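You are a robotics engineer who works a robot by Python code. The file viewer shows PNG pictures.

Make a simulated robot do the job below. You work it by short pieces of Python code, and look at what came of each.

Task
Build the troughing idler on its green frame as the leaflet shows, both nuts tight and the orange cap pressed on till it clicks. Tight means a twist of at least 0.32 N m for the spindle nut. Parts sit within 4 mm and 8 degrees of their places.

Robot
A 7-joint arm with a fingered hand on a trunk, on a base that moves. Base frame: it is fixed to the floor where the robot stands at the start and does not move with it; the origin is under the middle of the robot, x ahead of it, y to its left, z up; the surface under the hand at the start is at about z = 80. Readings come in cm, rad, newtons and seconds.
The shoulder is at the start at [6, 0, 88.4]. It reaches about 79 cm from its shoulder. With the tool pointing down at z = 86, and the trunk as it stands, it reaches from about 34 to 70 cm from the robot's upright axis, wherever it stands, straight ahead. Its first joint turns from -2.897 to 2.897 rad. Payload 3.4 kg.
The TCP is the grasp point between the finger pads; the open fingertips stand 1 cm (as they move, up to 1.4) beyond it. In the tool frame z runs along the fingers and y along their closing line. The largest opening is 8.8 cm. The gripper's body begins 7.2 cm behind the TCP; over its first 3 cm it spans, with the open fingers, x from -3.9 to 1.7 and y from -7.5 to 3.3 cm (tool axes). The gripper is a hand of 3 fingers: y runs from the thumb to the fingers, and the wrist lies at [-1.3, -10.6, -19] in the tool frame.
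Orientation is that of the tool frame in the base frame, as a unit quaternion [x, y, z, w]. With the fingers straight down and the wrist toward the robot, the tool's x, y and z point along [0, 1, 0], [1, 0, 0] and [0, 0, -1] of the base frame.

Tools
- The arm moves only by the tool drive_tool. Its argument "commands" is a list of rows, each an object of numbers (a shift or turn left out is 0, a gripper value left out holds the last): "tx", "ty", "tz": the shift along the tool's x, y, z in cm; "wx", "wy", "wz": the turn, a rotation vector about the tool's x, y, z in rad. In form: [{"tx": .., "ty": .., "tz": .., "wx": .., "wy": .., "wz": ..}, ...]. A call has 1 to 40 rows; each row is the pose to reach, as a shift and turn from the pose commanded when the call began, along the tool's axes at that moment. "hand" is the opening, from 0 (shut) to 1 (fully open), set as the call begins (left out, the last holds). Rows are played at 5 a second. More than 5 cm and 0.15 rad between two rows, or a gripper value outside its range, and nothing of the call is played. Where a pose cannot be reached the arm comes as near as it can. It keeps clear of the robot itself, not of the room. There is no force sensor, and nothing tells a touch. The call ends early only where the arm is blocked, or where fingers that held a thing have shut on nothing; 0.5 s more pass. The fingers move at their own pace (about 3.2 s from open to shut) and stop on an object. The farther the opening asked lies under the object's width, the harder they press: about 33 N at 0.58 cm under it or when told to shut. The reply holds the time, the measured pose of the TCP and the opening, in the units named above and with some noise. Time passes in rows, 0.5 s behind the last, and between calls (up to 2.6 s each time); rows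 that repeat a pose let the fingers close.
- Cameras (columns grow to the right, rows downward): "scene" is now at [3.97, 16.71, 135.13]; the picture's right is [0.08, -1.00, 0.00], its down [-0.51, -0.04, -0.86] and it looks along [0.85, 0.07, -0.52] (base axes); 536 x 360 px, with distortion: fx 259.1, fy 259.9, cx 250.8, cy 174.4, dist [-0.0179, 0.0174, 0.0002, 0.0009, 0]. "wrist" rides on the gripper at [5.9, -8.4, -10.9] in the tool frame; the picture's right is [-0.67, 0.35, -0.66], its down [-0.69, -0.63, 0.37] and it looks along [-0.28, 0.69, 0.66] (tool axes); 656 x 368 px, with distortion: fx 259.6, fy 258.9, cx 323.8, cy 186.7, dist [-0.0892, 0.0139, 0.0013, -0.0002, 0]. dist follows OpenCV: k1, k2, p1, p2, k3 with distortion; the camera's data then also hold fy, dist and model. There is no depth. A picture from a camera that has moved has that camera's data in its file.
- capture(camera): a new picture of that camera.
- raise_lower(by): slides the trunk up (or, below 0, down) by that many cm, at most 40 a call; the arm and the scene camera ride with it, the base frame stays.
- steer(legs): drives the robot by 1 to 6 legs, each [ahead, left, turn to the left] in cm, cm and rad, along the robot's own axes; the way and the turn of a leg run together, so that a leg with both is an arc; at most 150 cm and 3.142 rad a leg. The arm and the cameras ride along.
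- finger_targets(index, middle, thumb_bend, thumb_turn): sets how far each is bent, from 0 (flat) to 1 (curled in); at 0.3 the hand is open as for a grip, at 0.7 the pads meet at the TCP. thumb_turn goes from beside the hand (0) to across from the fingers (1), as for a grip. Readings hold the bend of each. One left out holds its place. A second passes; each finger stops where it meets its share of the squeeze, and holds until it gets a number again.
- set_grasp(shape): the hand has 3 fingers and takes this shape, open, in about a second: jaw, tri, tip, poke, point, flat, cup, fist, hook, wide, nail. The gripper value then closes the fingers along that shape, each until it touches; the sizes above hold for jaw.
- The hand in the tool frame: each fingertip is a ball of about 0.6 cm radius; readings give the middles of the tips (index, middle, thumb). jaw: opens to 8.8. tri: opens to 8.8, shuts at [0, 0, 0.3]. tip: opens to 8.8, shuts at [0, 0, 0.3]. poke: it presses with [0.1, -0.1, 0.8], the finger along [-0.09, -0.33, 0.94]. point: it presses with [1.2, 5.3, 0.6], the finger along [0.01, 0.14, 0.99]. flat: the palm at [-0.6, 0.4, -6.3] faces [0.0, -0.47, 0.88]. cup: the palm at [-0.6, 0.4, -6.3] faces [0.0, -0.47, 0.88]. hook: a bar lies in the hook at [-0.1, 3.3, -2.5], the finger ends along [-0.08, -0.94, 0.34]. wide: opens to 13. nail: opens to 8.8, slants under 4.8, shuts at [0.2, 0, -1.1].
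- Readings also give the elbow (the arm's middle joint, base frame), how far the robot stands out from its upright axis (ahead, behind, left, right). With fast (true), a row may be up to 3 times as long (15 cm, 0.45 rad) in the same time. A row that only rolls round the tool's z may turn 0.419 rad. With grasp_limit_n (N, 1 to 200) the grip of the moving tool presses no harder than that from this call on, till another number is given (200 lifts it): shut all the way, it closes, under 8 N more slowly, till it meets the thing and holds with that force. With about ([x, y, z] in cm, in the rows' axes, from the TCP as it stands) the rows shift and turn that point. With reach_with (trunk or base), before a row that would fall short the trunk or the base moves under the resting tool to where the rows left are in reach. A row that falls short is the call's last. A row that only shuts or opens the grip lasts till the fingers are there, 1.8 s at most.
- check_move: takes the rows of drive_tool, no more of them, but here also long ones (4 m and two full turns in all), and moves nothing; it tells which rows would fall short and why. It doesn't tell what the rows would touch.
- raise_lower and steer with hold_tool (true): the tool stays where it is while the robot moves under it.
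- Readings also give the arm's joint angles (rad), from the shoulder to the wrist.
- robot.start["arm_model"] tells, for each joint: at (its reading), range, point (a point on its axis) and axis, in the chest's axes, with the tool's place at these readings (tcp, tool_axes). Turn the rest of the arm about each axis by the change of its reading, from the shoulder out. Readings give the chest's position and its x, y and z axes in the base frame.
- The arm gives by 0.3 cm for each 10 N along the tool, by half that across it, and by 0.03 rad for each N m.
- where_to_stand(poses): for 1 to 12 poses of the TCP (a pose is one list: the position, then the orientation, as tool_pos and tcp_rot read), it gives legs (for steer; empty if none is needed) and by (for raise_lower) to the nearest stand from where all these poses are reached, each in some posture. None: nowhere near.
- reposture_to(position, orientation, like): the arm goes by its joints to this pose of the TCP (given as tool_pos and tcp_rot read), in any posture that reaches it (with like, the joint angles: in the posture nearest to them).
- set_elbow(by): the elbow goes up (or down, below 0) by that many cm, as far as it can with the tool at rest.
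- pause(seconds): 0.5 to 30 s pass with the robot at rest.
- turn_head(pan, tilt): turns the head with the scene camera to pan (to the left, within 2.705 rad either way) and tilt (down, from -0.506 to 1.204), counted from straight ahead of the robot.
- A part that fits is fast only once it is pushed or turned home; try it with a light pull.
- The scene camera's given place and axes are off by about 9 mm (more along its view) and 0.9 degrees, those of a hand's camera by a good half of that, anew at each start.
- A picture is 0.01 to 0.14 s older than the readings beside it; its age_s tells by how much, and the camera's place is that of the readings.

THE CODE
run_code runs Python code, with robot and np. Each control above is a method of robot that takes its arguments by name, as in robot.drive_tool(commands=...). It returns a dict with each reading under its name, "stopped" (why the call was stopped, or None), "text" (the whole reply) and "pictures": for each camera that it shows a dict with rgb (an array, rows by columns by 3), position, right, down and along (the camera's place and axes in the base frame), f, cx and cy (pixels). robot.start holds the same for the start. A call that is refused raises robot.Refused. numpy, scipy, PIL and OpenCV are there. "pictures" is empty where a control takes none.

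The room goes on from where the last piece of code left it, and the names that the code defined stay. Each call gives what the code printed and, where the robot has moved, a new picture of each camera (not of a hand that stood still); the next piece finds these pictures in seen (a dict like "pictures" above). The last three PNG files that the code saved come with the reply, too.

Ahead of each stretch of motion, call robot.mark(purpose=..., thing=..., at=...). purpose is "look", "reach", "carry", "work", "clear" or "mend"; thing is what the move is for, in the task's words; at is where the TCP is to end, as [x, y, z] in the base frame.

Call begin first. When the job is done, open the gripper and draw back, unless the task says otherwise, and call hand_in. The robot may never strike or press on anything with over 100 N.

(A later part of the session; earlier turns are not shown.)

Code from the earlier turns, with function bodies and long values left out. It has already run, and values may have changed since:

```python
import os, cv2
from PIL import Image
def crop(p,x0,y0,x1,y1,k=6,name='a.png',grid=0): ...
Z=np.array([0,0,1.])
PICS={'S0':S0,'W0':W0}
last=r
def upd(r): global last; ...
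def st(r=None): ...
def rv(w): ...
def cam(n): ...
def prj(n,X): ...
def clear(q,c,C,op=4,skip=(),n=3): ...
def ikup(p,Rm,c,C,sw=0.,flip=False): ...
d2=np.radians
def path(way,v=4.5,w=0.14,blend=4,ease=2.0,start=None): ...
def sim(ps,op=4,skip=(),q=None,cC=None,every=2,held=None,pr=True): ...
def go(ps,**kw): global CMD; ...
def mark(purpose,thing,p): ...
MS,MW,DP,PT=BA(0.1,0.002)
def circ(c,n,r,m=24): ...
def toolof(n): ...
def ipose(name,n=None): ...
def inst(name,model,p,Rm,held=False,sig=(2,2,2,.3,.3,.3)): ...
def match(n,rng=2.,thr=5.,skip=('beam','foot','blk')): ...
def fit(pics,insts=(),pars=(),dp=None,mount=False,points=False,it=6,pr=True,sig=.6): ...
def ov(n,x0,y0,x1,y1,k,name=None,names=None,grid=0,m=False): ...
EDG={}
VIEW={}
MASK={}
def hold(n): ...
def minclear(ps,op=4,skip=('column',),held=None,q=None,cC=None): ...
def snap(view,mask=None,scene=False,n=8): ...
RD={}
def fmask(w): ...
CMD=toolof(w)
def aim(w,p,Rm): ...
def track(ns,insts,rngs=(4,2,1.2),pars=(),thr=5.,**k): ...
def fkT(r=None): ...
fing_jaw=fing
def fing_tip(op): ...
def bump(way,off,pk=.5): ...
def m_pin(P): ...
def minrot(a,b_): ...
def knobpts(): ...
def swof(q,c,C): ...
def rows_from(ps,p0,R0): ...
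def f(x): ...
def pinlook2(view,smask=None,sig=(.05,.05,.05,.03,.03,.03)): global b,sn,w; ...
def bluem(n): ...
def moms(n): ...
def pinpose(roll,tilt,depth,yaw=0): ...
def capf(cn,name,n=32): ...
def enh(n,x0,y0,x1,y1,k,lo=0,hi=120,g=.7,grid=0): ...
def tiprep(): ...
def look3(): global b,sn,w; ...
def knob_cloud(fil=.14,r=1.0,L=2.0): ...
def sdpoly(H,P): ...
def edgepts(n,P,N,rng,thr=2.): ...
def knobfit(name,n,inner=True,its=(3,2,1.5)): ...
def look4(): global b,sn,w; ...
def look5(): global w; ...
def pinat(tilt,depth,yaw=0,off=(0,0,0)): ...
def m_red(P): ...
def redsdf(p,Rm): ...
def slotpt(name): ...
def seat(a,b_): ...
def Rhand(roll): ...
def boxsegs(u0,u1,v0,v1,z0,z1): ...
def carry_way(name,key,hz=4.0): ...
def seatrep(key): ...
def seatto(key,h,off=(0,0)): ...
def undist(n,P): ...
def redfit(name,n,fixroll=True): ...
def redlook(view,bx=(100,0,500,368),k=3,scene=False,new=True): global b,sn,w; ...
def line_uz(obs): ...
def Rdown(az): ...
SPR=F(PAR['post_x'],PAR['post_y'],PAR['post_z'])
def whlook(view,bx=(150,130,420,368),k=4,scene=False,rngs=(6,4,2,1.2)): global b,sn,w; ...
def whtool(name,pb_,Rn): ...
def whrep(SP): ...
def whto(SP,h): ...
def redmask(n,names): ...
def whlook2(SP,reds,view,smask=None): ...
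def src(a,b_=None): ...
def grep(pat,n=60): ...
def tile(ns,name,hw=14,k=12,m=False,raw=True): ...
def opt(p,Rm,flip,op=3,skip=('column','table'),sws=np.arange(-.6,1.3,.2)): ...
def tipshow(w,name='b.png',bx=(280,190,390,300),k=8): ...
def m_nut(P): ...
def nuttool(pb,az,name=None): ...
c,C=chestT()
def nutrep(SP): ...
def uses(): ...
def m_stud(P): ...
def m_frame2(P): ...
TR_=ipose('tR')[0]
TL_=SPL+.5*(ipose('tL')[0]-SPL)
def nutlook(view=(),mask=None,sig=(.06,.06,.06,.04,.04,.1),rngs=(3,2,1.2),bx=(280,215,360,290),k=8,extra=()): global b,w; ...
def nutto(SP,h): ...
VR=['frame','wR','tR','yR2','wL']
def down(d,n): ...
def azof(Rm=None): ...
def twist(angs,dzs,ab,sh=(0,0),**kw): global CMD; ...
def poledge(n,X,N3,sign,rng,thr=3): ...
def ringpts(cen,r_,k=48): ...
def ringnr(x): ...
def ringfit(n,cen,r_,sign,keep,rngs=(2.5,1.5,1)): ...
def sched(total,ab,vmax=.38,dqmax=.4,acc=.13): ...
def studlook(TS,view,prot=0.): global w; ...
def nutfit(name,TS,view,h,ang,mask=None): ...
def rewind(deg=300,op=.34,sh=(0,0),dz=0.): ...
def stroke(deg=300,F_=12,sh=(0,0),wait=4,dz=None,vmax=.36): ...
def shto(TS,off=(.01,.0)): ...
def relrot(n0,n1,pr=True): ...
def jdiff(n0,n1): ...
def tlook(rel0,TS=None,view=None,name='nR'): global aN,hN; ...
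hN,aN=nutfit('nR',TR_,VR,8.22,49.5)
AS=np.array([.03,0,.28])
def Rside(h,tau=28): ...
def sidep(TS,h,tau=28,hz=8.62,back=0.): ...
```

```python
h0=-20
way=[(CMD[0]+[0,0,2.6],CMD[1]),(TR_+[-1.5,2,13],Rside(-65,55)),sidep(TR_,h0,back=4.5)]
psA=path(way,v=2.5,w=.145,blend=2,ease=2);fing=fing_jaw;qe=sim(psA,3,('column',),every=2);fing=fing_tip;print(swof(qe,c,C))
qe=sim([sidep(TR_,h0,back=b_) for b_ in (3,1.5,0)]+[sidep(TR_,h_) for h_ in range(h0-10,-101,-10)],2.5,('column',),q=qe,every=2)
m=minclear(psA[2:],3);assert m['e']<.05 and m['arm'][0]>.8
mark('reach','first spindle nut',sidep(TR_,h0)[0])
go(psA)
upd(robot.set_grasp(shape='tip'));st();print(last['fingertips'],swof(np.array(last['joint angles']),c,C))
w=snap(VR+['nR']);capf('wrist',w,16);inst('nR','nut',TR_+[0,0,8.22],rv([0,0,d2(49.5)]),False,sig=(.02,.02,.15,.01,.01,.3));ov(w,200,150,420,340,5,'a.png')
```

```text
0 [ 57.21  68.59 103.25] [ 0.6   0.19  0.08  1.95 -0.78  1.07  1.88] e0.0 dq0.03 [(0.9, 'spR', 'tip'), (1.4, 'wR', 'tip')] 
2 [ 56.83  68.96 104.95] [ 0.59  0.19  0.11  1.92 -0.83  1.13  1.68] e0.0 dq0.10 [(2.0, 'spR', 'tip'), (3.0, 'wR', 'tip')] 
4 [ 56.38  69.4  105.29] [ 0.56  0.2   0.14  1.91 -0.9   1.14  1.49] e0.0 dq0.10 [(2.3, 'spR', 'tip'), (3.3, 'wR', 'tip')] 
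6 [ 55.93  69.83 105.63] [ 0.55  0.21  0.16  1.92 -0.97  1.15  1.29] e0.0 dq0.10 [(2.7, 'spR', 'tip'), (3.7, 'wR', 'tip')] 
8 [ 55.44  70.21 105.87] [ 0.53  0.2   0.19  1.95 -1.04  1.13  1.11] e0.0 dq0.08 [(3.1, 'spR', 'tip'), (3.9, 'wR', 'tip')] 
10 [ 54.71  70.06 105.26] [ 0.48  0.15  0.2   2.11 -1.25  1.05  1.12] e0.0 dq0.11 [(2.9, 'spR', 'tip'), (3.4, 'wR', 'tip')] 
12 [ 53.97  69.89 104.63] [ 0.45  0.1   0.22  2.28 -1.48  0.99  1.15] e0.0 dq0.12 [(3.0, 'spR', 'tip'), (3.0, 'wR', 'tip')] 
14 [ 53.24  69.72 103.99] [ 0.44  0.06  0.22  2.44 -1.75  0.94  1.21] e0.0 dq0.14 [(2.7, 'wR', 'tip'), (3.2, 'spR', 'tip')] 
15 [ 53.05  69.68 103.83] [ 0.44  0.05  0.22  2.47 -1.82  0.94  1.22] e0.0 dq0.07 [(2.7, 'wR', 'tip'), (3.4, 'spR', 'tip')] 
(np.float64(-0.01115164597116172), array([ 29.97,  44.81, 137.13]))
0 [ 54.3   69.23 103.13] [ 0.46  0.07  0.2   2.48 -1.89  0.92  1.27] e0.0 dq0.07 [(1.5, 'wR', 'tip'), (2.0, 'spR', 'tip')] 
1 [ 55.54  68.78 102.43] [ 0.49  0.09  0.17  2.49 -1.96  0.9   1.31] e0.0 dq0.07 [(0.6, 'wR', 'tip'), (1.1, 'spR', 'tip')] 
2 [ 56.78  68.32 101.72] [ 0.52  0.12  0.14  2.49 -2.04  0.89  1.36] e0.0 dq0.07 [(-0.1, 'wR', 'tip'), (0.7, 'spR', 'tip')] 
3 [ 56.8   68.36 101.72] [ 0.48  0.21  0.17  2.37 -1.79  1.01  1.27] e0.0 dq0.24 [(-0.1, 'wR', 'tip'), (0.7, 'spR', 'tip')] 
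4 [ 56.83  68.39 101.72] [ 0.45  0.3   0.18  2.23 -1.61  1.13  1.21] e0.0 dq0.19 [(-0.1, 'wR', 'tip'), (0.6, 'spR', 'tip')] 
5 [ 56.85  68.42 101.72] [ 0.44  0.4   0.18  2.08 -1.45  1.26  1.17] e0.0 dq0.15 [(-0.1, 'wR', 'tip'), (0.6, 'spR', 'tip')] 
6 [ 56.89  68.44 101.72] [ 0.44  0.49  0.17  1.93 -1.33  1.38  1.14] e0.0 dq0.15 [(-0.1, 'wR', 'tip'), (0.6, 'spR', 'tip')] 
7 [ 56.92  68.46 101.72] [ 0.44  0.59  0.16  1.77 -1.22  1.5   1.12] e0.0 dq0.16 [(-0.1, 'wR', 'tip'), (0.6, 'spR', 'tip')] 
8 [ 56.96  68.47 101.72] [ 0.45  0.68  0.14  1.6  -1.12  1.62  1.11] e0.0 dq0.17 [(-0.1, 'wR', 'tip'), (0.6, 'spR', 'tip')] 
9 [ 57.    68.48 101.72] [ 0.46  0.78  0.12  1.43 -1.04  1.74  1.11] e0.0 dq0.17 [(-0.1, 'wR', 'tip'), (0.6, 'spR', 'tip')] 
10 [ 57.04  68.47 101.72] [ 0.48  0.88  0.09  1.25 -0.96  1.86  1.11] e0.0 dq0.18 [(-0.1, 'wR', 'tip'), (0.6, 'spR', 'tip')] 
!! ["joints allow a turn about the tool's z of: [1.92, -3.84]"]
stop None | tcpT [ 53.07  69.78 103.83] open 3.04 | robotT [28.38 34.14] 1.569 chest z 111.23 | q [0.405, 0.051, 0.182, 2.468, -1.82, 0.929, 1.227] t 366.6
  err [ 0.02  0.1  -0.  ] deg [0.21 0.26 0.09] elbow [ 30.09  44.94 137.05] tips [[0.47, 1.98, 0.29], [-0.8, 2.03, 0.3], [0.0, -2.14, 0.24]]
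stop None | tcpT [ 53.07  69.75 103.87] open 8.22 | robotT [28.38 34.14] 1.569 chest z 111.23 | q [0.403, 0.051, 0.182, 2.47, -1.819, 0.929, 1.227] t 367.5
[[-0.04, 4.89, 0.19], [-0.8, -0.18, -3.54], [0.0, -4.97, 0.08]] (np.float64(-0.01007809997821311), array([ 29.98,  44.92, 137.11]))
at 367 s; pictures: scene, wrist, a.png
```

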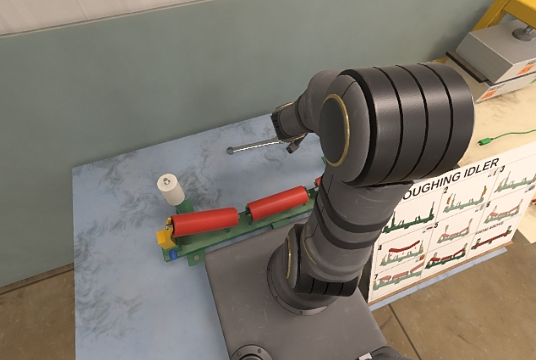

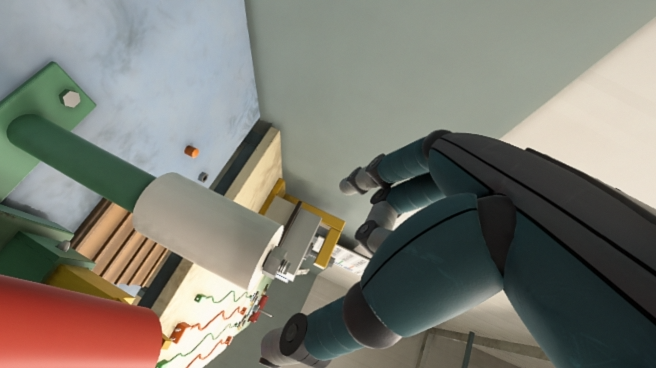

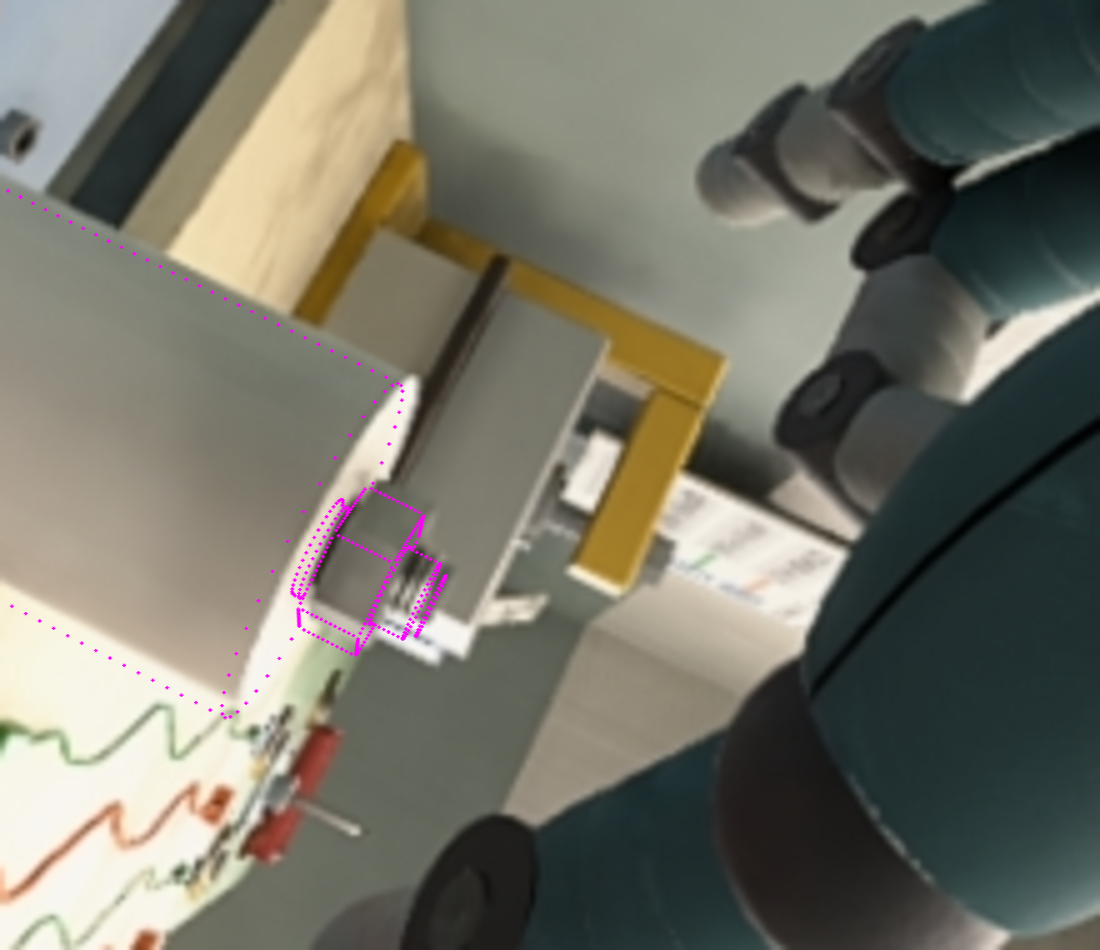

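```python
w131=w;capf('wrist',w,32)
def sidefit(TS,view,rngs=(5,3,2,1.2)):
    nm='w_'+w;inst(nm,'white',TS+[0,0,.01],np.eye(3),False,sig=(.04,.04,.02,.003,.003,0));VIEW[w]=[k_ for k_ in view if k_[0] not in 'wn']+[nm]
    MASK[w]=fmask(w)+redmask(w,['rR','rC','rL'])+[cv2.convexHull(prj(w,np.r_[ringpts(TS+[0,0,8],1.15),ringpts(TS+[0,0,9.7],1.15)]).astype(np.int32))[:,0].tolist()]
    track([w],[nm],rngs,thr=3);pt,Rt=toolof(w);print(w,'nut middle in tool',Rt.T@(TS+[0,0,8.62]-pt),'DP',DP[w][:3],np.degrees(DP[w][3:]),'h %.2f'%(azof(Rt)-90))
sidefit(TR_,VR)
x,y=prj(w,TR_+[0,0,8.7]).round().astype(int)
Image.fromarray(np.hstack([crop(PICS[w],x-22,y-25,x+22,y+25,15,None,5),ov(w,x-22,y-25,x+22,y+25,15,names=['nR','tR','w_'+w])])).save('a.png')
```

```text
W131/frame n190 0.21; W131/yR2 n74 0.16; W131/w_W131 n110 0.32;
w_W131 [57.01 68.27 92.98] rot [-0.27  0.03  0.  ] sd [0.02 0.01 0.01 0.1  0.15]
W131 nut middle in tool [-0.08 -0.    4.75] DP [ 0.05 -0.1  -0.08] [-0.13  0.07 -0.11] h -20.02
at 367 s; pictures: a.png
```

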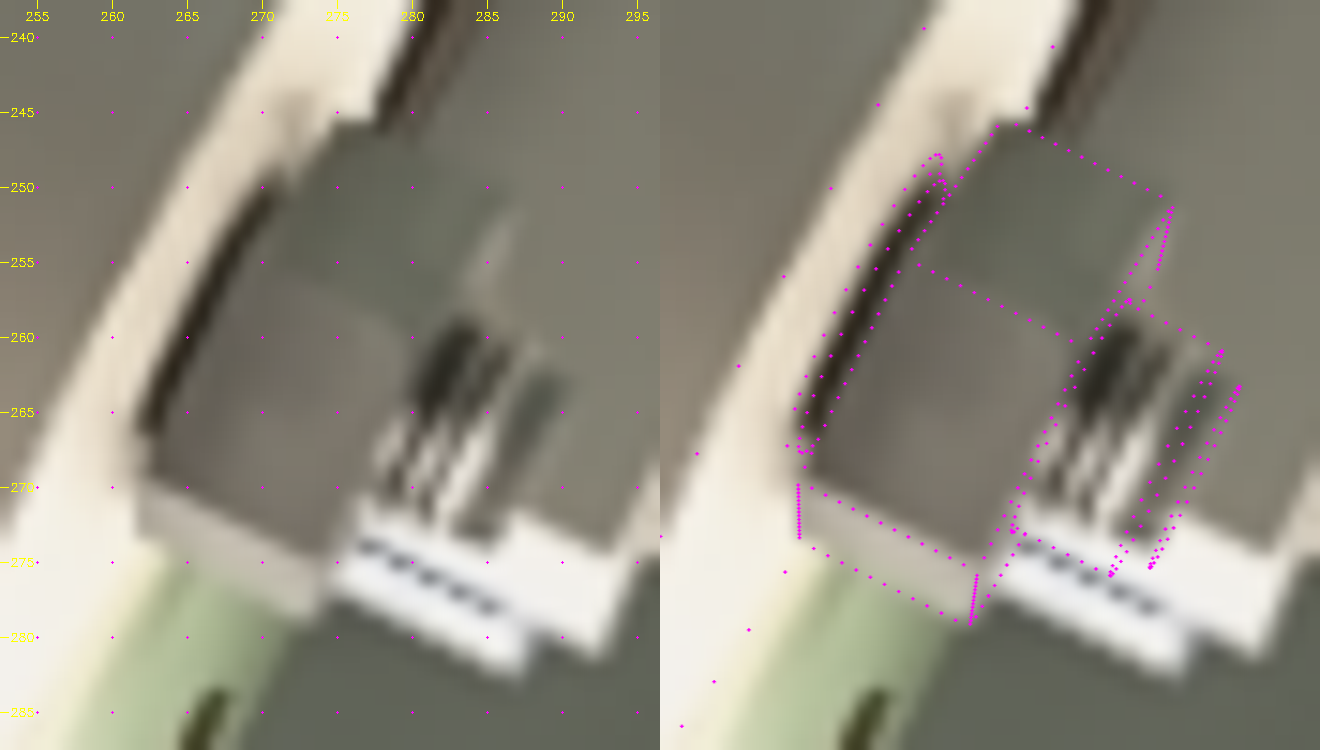

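```python
tg=aim(w,*sidep(TR_,h0,hz=8.68))
go(path([tg],v=.7,ease=2.5),hand=.3)
w=snap(VR);capf('wrist',w,24);sidefit(TR_,VR)
def sideshow(name='a.png',nn=('nR','tR'),bx=(285,205,365,290),k=8):
    pt,Rt=toolof(w);cc=cam(w)[0];im=ov(w,*bx,k,names=list(nn)+['w_'+w])
    for t in np.array(RD[w]['fingertips']): cv2.polylines(im,[(((prj(w,circ(pt+Rt@t,pt+Rt@t-cc,.6))-bx[:2]+.5)*k-.5)*16).astype(np.int32)],True,(0,255,0),1,cv2.LINE_AA,4)
    Image.fromarray(np.hstack([crop(PICS[w],*bx,k,None,10),im])).save(name);print('tips h',((pt+np.array(RD[w]['fingertips'])@Rt.T)[:,2]-SPR[2]))
sideshow()
```

```text
!! ["joints allow a turn about the tool's z of: [1.92, -0.524]"]
stop None | tcpT [ 56.81  68.28 101.84] open 2.42 | robotT [28.38 34.14] 1.569 chest z 111.23 | q [0.478, 0.124, 0.103, 2.482, -2.035, 0.89, 1.36] t 369.7
  err [ 0.01 -0.04 -0.02] deg [ 0.44  0.11 -0.18] elbow [ 31.68  46.35 136.63] tips [[-0.02, 1.99, 0.33], [-0.84, -0.3, -4.03], [0.07, -2.18, 0.31]]
W132/frame n192 0.35; W132/yR2 n53 0.23; W132/w_W132 n90 0.39;
w_W132 [57.02 68.27 92.97] rot [-0.19 -0.02  0.  ] sd [0.02 0.01 0.01 0.1  0.16]
W132 nut middle in tool [0.06 0.05 0.27] DP [ 0.08 -0.01  0.01] [-0.08  0.03 -0.03] h -20.10
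tips h [ 8.67 11.42  8.58]
at 370 s; pictures: scene, wrist, a.png
```

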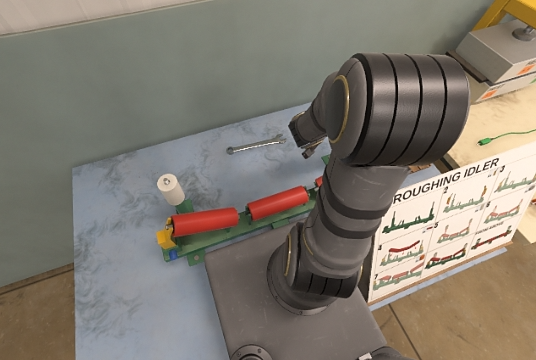

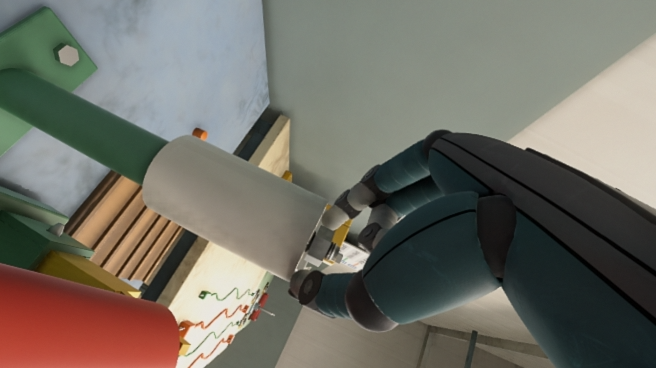

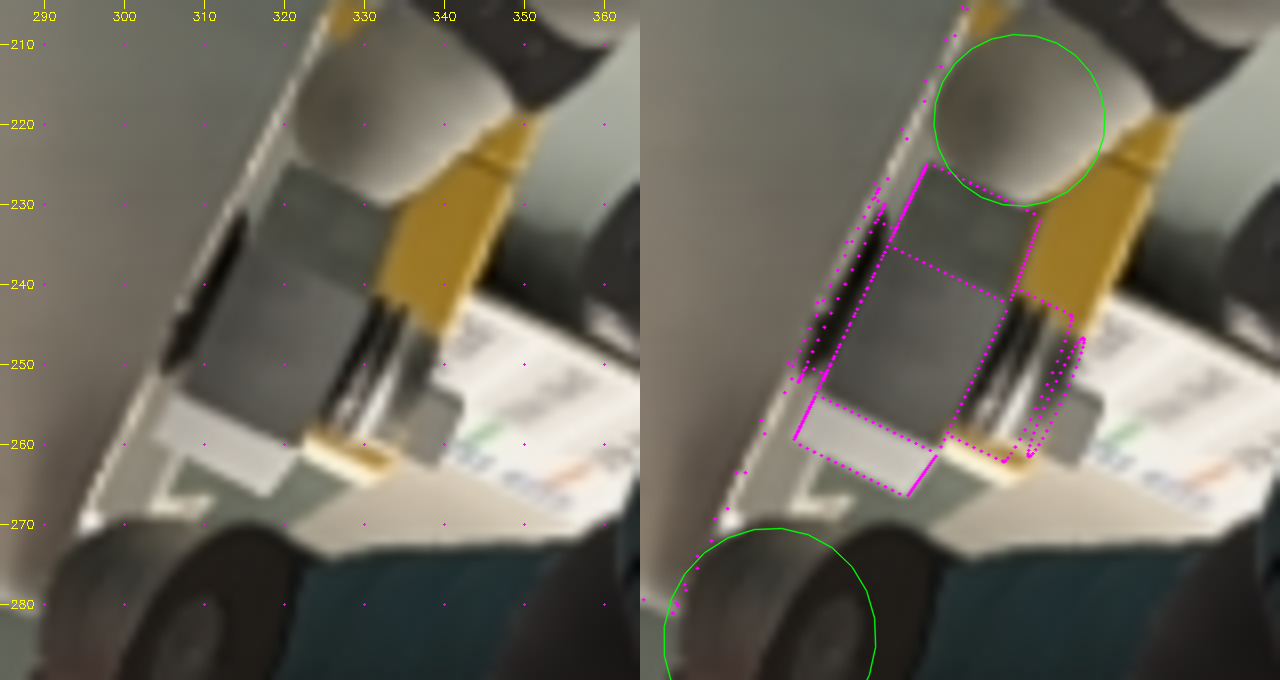

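```python
def tipmask(w):
    pt,Rt=toolof(w);cc=cam(w)[0];t=np.array(RD[w]['fingertips'])
    hull=lambda L:cv2.convexHull(prj(w,np.concatenate([circ(pt+Rt@a,pt+Rt@a-cc,r_) for a,r_ in L])).astype(np.int32))[:,0].tolist()
    return [hull([(t[2],.68),(t[2]+[0,-1.15,-1.6],.78),(t[2]+[0,-1.7,-3],.8)])]
def sideang(TS,ang0,name='nR'):
    inst(name,'nut',TS+[0,0,8.2],rv([0,0,d2(ang0)]),False,sig=(.08,.08,.06,.003,.003,.3));keep={k_:v for k_,v in EDG.items() if k_[0]==w};v0,m0=VIEW[w],MASK[w];VIEW[w]=[name];MASK[w]=tipmask(w)
    for rng in(3,2,1.2,1):
        match(w,rng,.8);e_=EDG[(w,name)];ok=e_[3]=='hex';EDG[(w,name)]=tuple(a[ok] for a in e_);fit([w],[name],dp=[],pr=False)
    p,Rm=ipose(name);an=np.degrees(np.arctan2(Rm[1,0],Rm[0,0]));print(name,'n',len(EDG[(w,name)][0]),'pos',p-TS,'ang %.1f'%an);EDG.pop((w,name));EDG.update(keep);VIEW[w],MASK[w]=v0,m0;return an
def sidelook(TS,view,ang0,name='nR'):
    global w,aN
    w=snap(view);capf('wrist',w,24);sidefit(TS,view);aN=sideang(TS,ang0,name);sideshow(nn=(name,'t'+name[1]))
w132=w;aN=sideang(TR_,49.5)
mark('work','first spindle nut',sidep(TR_,-70)[0])
go(hold(5),hand=0,grasp_limit_n=200)
sidelook(TR_,VR,aN);relrot(w132,w);jdiff(w132,w);print(last['bend'])
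```

```text
nR n 124 pos [-0.07 -0.01  8.21] ang 49.0
!! ["joints allow a turn about the tool's z of: [1.92, -0.524]"]
stop None | tcpT [ 56.84  68.33 101.84] open 0.84 | robotT [28.38 34.14] 1.569 chest z 111.23 | q [0.48, 0.124, 0.103, 2.484, -2.042, 0.888, 1.365] t 371.8
  err [ 0.04  0.01 -0.02] deg [0.4  0.22 0.14] elbow [ 31.38  46.48 136.76] tips [[0.02, 0.97, 0.27], [-0.71, -0.26, -4.71], [-0.03, -1.14, 0.18]]
W133/frame n180 0.33; W133/yR2 n44 0.22; W133/w_W133 n95 0.35;
w_W133 [57.01 68.27 92.98] rot [-0.13 -0.02  0.  ] sd [0.02 0.01 0.01 0.1  0.15]
W133 nut middle in tool [ 0.07 -0.02  0.25] DP [0.07 0.06 0.04] [-0.05  0.01 -0.02] h -19.88
nR n 71 pos [-0.05  0.01  8.2 ] ang 48.8
tips h [ 8.66 11.63  8.73]
W132 -> W133 n 128 far 28 res 0.074 shift [0.   0.06 0.02] turn deg [-0.24  0.01 -0.05] => twist -0.03 N m
   by joints: shift [0.04 0.01 0.03] turn [-0.17  0.06 -0.05]
[0.65, 0.99, 0.65, 1.0]
at 372 s; pictures: scene, wrist, a.png
```

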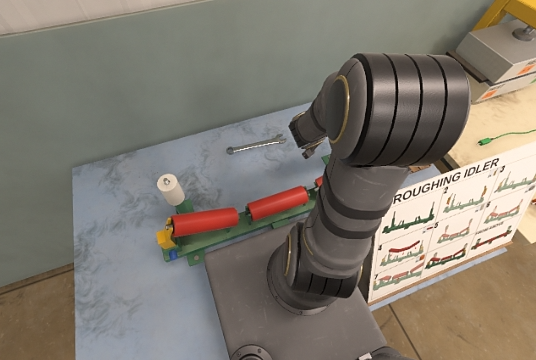

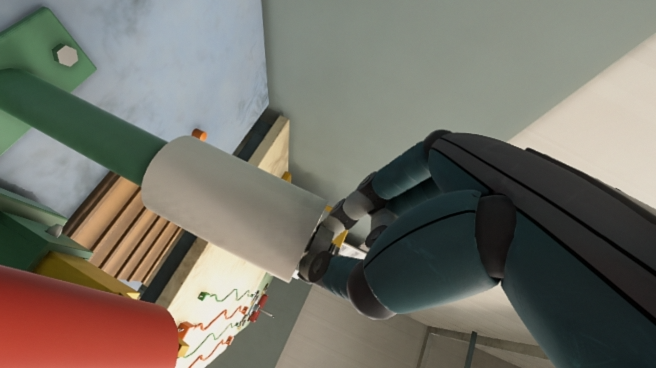

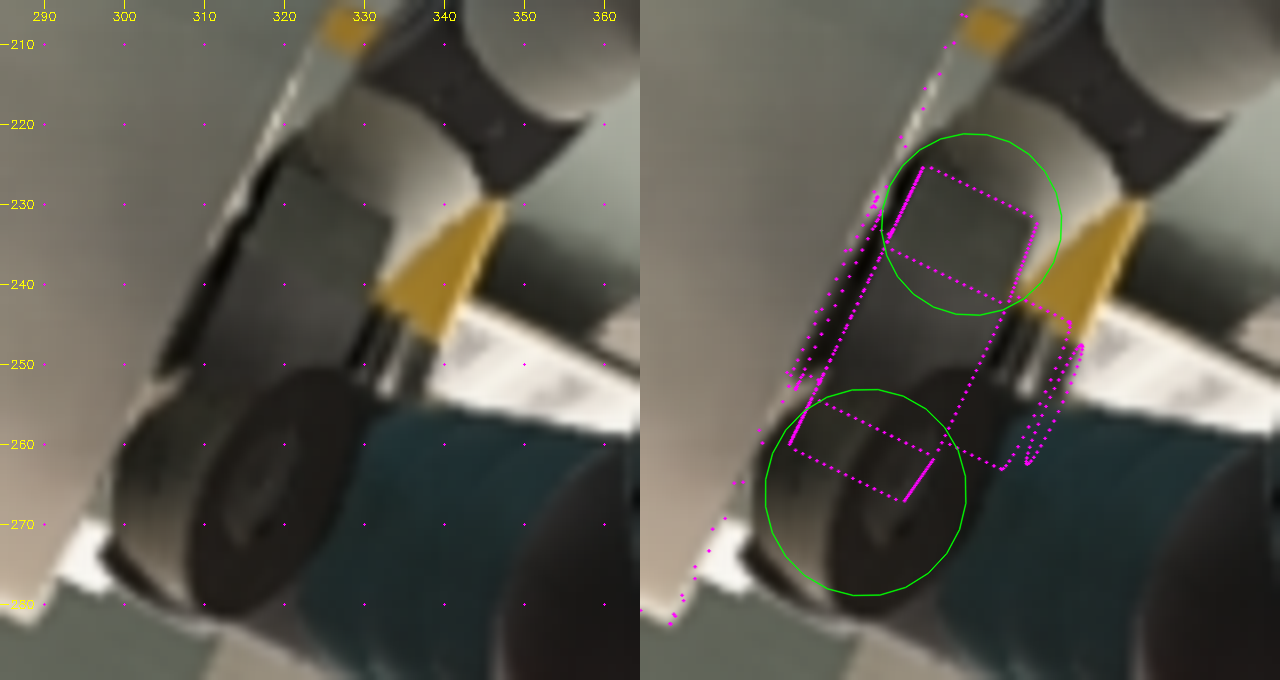

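```python
def swing(deg,step=5.,ab=AS,**kw):
    p0,R0=CMD;pv=p0+R0@ab;n=int(np.ceil(abs(deg)/step));ps=[]
    for i in range(n): R1=rv([0,0,-d2(deg)*(i+1)/n])@R0;ps.append((pv-R1@ab,R1))
    go(ps,**kw);print('   cmd h %.2f'%(azof()-90),last['bend'])
w133=w
swing(15,4)
sidelook(TR_,VR,aN-5)
```

```text
!! ["joints allow a turn about the tool's z of: [3.316, -3.665]"]
stop None | tcpT [ 56.74  68.44 101.71] open 0.83 | robotT [28.38 34.14] 1.569 chest z 111.27 | q [0.501, 0.257, 0.208, 2.302, -1.709, 1.073, 1.237] t 373.1
  err [-0.09  0.07 -0.15] deg [0.46 0.2  0.5 ] elbow [ 32.72  49.22 135.9 ] tips [[0.15, 1.03, 0.34], [-0.64, -0.24, -4.97], [-0.15, -1.18, 0.23]]
   cmd h -34.98 [0.65, 1.0, 0.65, 1.0]
W134/frame n254 0.26; W134/yR2 n105 0.26; W134/w_W134 n91 0.31;
w_W134 [57.04 68.27 92.97] rot [-0.25 -0.    0.  ] sd [0.02 0.01 0.01 0.1  0.16]
W134 nut middle in tool [ 0.03 -0.08  0.27] DP [ 0.09 -0.04 -0.11] [-0.12  0.2   0.07] h -34.44
nR n 46 pos [-0.03  0.01  8.2 ] ang 41.4
tips h [ 8.48 11.67  8.79]
at 373 s; pictures: scene, wrist, a.png
```

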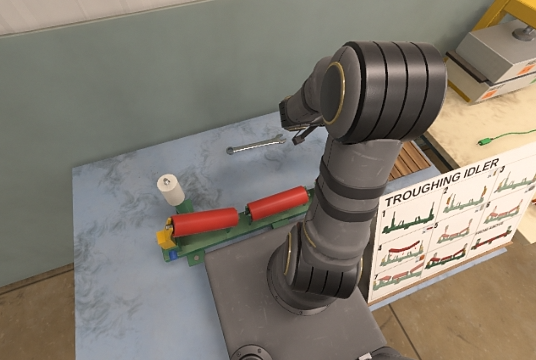

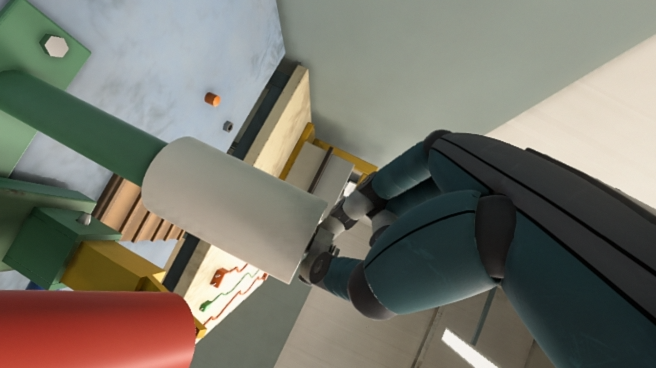

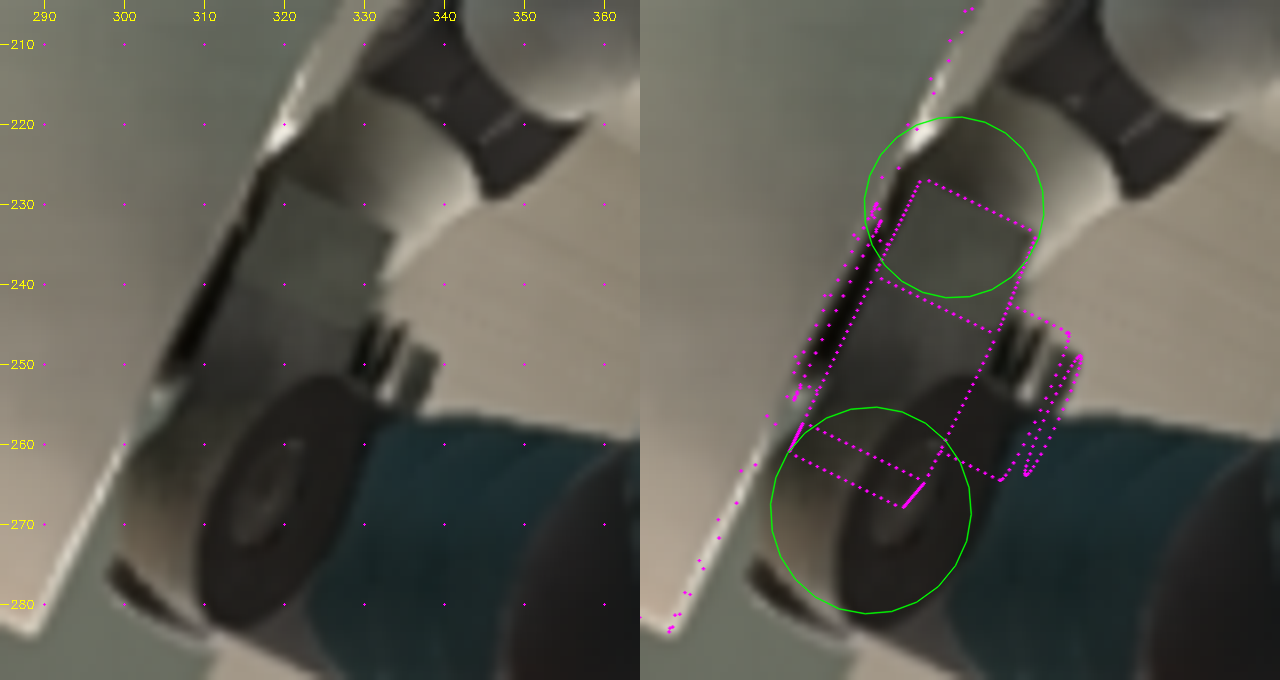

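```python
swing(15,4)
sidelook(TR_,VR,aN-10)
```

```text
!! ["joints allow a turn about the tool's z of: [2.269, -2.618]"]
stop None | tcpT [ 56.98  68.57 101.78] open 0.82 | robotT [28.38 34.14] 1.569 chest z 111.27 | q [0.469, 0.401, 0.206, 2.08, -1.47, 1.258, 1.169] t 374.4
  err [ 0.12  0.15 -0.08] deg [0.31 0.19 0.41] elbow [ 34.05  52.58 133.85] tips [[0.07, 0.97, 0.35], [-0.64, -0.24, -4.97], [-0.22, -1.43, 0.29]]
   cmd h -49.98 [0.67, 1.0, 0.64, 1.0]
W135/frame n271 0.27; W135/yR2 n138 0.22; W135/w_W135 n91 0.29;
w_W135 [57.06 68.29 92.96] rot [-0.04  0.02  0.  ] sd [0.02 0.01 0.01 0.1  0.15]
W135 nut middle in tool [ 0.   -0.2   0.34] DP [0.02 0.07 0.01] [-0.12  0.11 -0.03] h -49.40
nR n 42 pos [-0.02  0.06  8.21] ang 36.8
tips h [ 8.55 11.67  8.84]
at 374 s; pictures: scene, wrist, a.png
```

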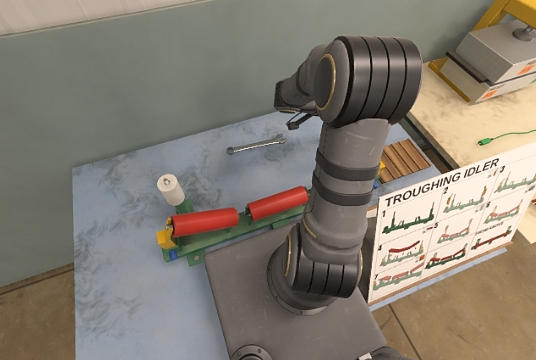

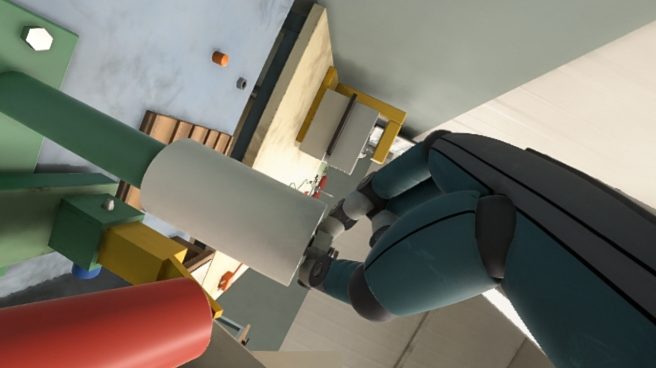

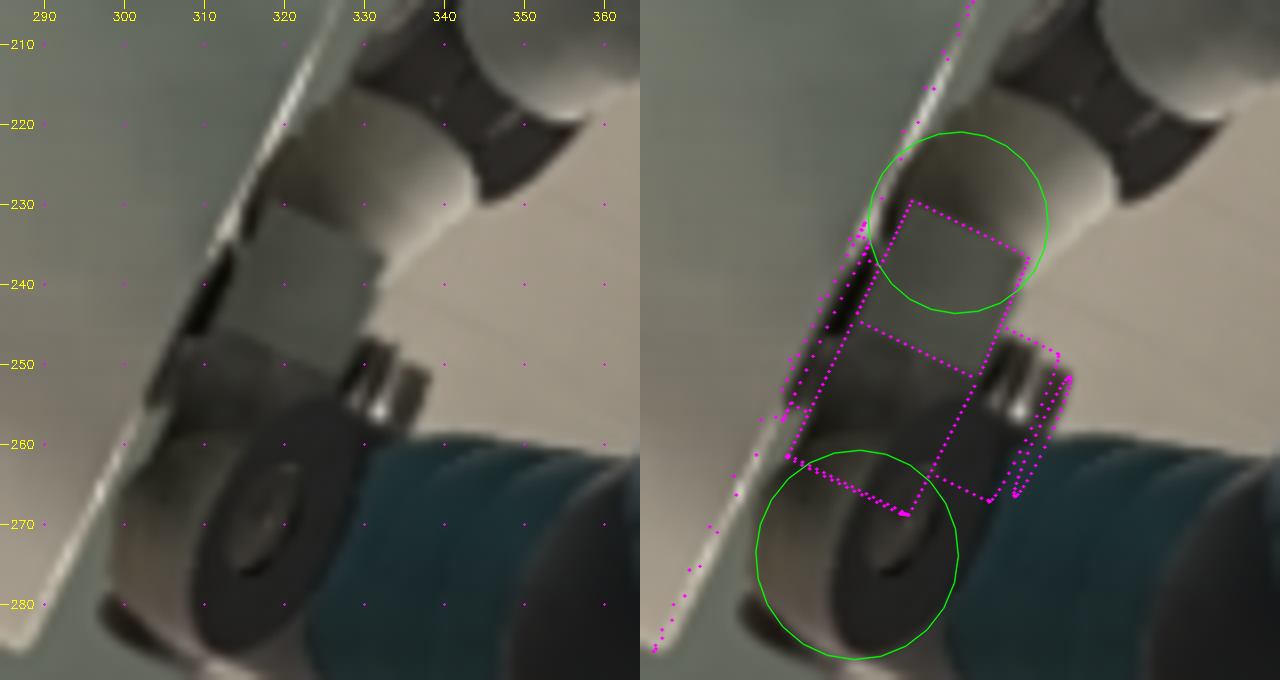

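```python
w135=w
go(hold(3),hand=.28)
sidelook(TR_,VR,aN);x_=relrot(w135,w);jdiff(w135,w);Rt=toolof(w)[1];print('world shift',Rt@x_[:3],'turn',np.degrees(Rt@x_[3:]))
print(np.array(RD[w]['joint angles'])*1000-np.array(RD[w135]['joint angles'])*1000)
```

```text
!! ["joints allow a turn about the tool's z of: [2.269, -2.618]"]
stop None | tcpT [ 56.78  68.54 101.75] open 2.46 | robotT [28.38 34.14] 1.569 chest z 111.27 | q [0.469, 0.405, 0.208, 2.075, -1.459, 1.267, 1.162] t 376.1
  err [-0.08  0.12 -0.11] deg [ 0.13  0.22 -0.15] elbow [ 34.05  52.58 133.85] tips [[-0.03, 1.9, 0.36], [-0.71, -0.41, -3.96], [0.01, -1.9, 0.35]]
W136/frame n270 0.27; W136/yR2 n149 0.26; W136/w_W136 n88 0.20;
w_W136 [57.05 68.3  92.96] rot [-0.06  0.04  0.  ] sd [0.02 0.01 0.01 0.1  0.15]
W136 nut middle in tool [ 0.05 -0.05  0.3 ] DP [-0.01 -0.01  0.03] [-0.14  0.14 -0.06] h -50.08
nR n 81 pos [-0.02  0.06  8.22] ang 37.2
tips h [ 8.65 11.28  8.64]
W135 -> W136 n 194 far 11 res 0.080 shift [-0.05 -0.14  0.06] turn deg [ 0.74 -0.1   0.09] => twist 0.05 N m
   by joints: shift [ 0.01 -0.16  0.04] turn [ 0.68 -0.2  -0.06]
world shift [-0.06 -0.15  0.02] turn [-0.25  0.14 -0.7 ]
[ 0.  4.  2. -5. 11.  9. -7.]
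at 376 s; pictures: scene, wrist, a.png
```

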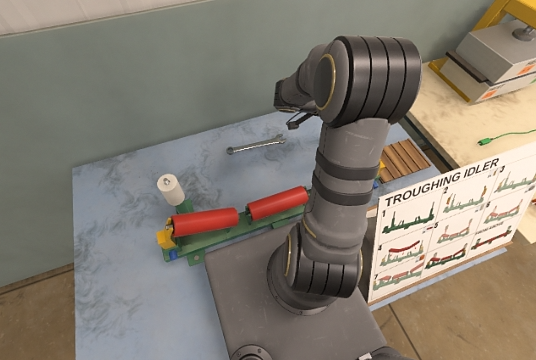

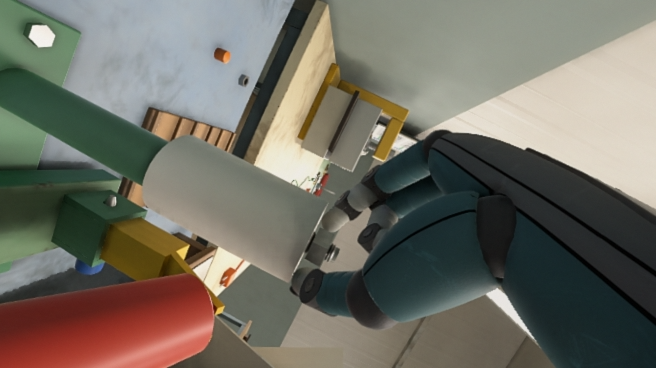

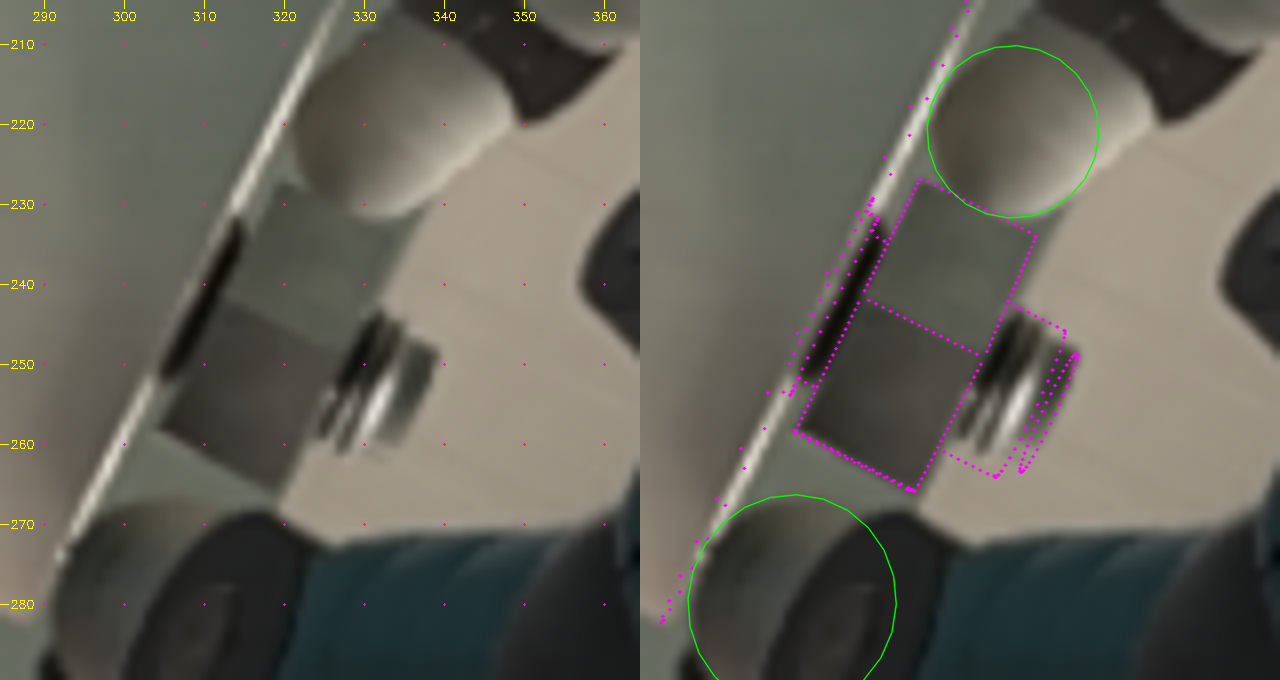

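```python
swing(-23,7.7)
w=snap(VR);capf('wrist',w,16);sidefit(TR_,VR)
go(hold(5),hand=0,grasp_limit_n=200)
swing(17,5.7)
sidelook(TR_,VR,aN-1)
```

```text
!! ["joints allow a turn about the tool's z of: [2.094, -3.84]"]
stop None | tcpT [ 56.96  68.47 101.77] open 2.39 | robotT [28.38 34.14] 1.569 chest z 111.27 | q [0.506, 0.19, 0.176, 2.395, -1.864, 0.977, 1.285] t 377.3
  err [ 0.15  0.13 -0.09] deg [ 0.19  0.05 -0.07] elbow [ 32.05  47.63 136.56] tips [[0.01, 1.81, 0.23], [-0.71, -0.41, -3.96], [0.01, -1.9, 0.35]]
   cmd h -26.98 [0.58, 0.93, 0.59, 1.0]
W137/frame n208 0.31; W137/yR2 n87 0.18; W137/w_W137 n91 0.35;
w_W137 [57.03 68.28 92.97] rot [-0.23  0.04  0.  ] sd [0.02 0.01 0.01 0.1  0.16]
W137 nut middle in tool [ 0.11 -0.11  0.24] DP [ 0.08 -0.05 -0.04] [-0.14  0.09 -0.04] h -26.88
!! ["joints allow a turn about the tool's z of: [2.094, -3.84]"]
stop None | tcpT [ 56.98  68.44 101.78] open 0.88 | robotT [28.38 34.14] 1.569 chest z 111.27 | q [0.506, 0.19, 0.176, 2.396, -1.866, 0.977, 1.286] t 379.0
  err [ 0.17  0.09 -0.08] deg [ 0.19  0.05 -0.07] elbow [ 32.05  47.63 136.56] tips [[0.07, 1.05, 0.26], [-0.7, -0.38, -4.59], [0.02, -1.27, 0.19]]
!! ["joints allow a turn about the tool's z of: [2.793, -2.793]"]
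stop None | tcpT [ 56.9   68.53 101.77] open 0.82 | robotT [28.39 34.15] 1.569 chest z 111.31 | q [0.461, 0.344, 0.188, 2.173, -1.559, 1.182, 1.194] t 380.1
  err [ 0.05  0.13 -0.09] deg [ 0.34 -0.04  0.79] elbow [ 33.31  51.05 134.74] tips [[0.07, 1.05, 0.26], [-0.69, -0.19, -4.93], [-0.19, -1.25, 0.18]]
   cmd h -43.98 [0.67, 1.0, 0.64, 1.0]
W138/frame n268 0.30; W138/yR2 n125 0.28; W138/w_W138 n99 0.28;
w_W138 [57.05 68.3  92.97] rot [-0.07  0.01  0.  ] sd [0.02 0.01 0.01 0.09 0.15]
W138 nut middle in tool [ 0.04 -0.22  0.23] DP [ 0.02  0.03 -0.02] [-0.23  0.13 -0.  ] h -43.32
nR n 78 pos [-0.05  0.05  8.2 ] ang 36.1
tips h [ 8.58 11.67  8.85]
at 380 s; pictures: scene, wrist, a.png
```

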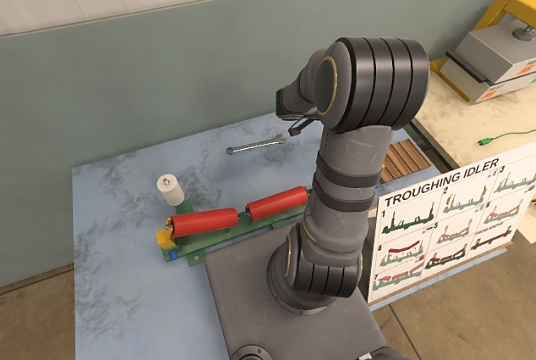

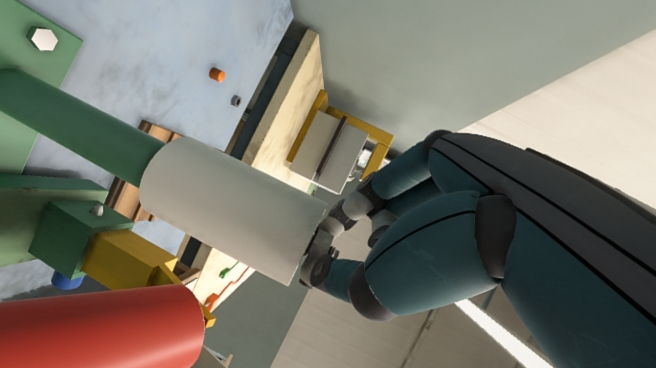

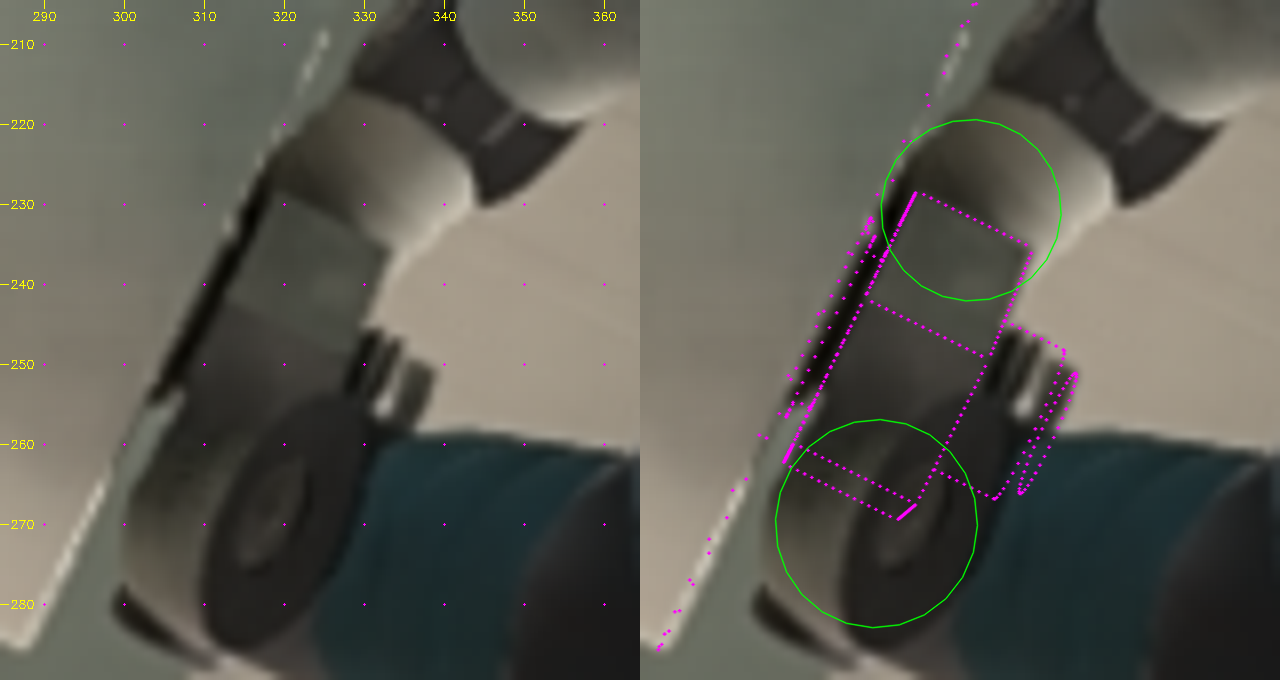

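```python
w138=w
mark('clear','first spindle nut',sidep(TR_,-44,back=4)[0])
go(hold(3),hand=.3)
sidelook(TR_,VR,aN);x_=relrot(w138,w);jdiff(w138,w);Rt=toolof(w)[1];print('world shift',Rt@x_[:3],'turn',np.degrees(Rt@x_[3:]),'N m %.2f'%(-(Rt@x_[3:])[2]/.03))
print(np.array(RD[w]['joint angles'])*1000-np.array(RD[w138]['joint angles'])*1000)
```

```text
!! ["joints allow a turn about the tool's z of: [2.793, -2.793]"]
stop None | tcpT [ 56.88  68.44 101.79] open 2.92 | robotT [28.38 34.14] 1.569 chest z 111.44 | q [0.459, 0.347, 0.192, 2.166, -1.545, 1.19, 1.185] t 381.7
  err [ 0.04  0.04 -0.07] deg [-0.04 -0.08  0.08] elbow [ 33.49  51.56 134.59] tips [[0.05, 2.21, 0.26], [-0.68, -0.3, -4.0], [-0.1, -2.09, 0.3]]
W139/frame n267 0.26; W139/yR2 n119 0.25; W139/w_W139 n92 0.23;
w_W139 [57.03 68.3  92.96] rot [-0.1   0.04  0.  ] sd [0.02 0.01 0.01 0.1  0.15]
W139 nut middle in tool [-0.   -0.02  0.33] DP [ 0.1   0.08 -0.03] [-0.14  0.05 -0.04] h -43.87
nR n 113 pos [-0.02  0.04  8.22] ang 35.4
tips h [ 8.6  11.23  8.73]
W138 -> W139 n 188 far 18 res 0.095 shift [ 0.02 -0.19 -0.08] turn deg [ 0.67 -0.09  0.05] => twist 0.03 N m
   by joints: shift [ 0.06 -0.11 -0.14] turn [ 0.51 -0.04 -0.07]
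world shift [-0.19 -0.08  0.02] turn [-0.25  0.12 -0.61] N m 0.36
[-2.  3.  4. -7. 14.  8. -9.]
at 382 s; pictures: scene, wrist, a.png
```

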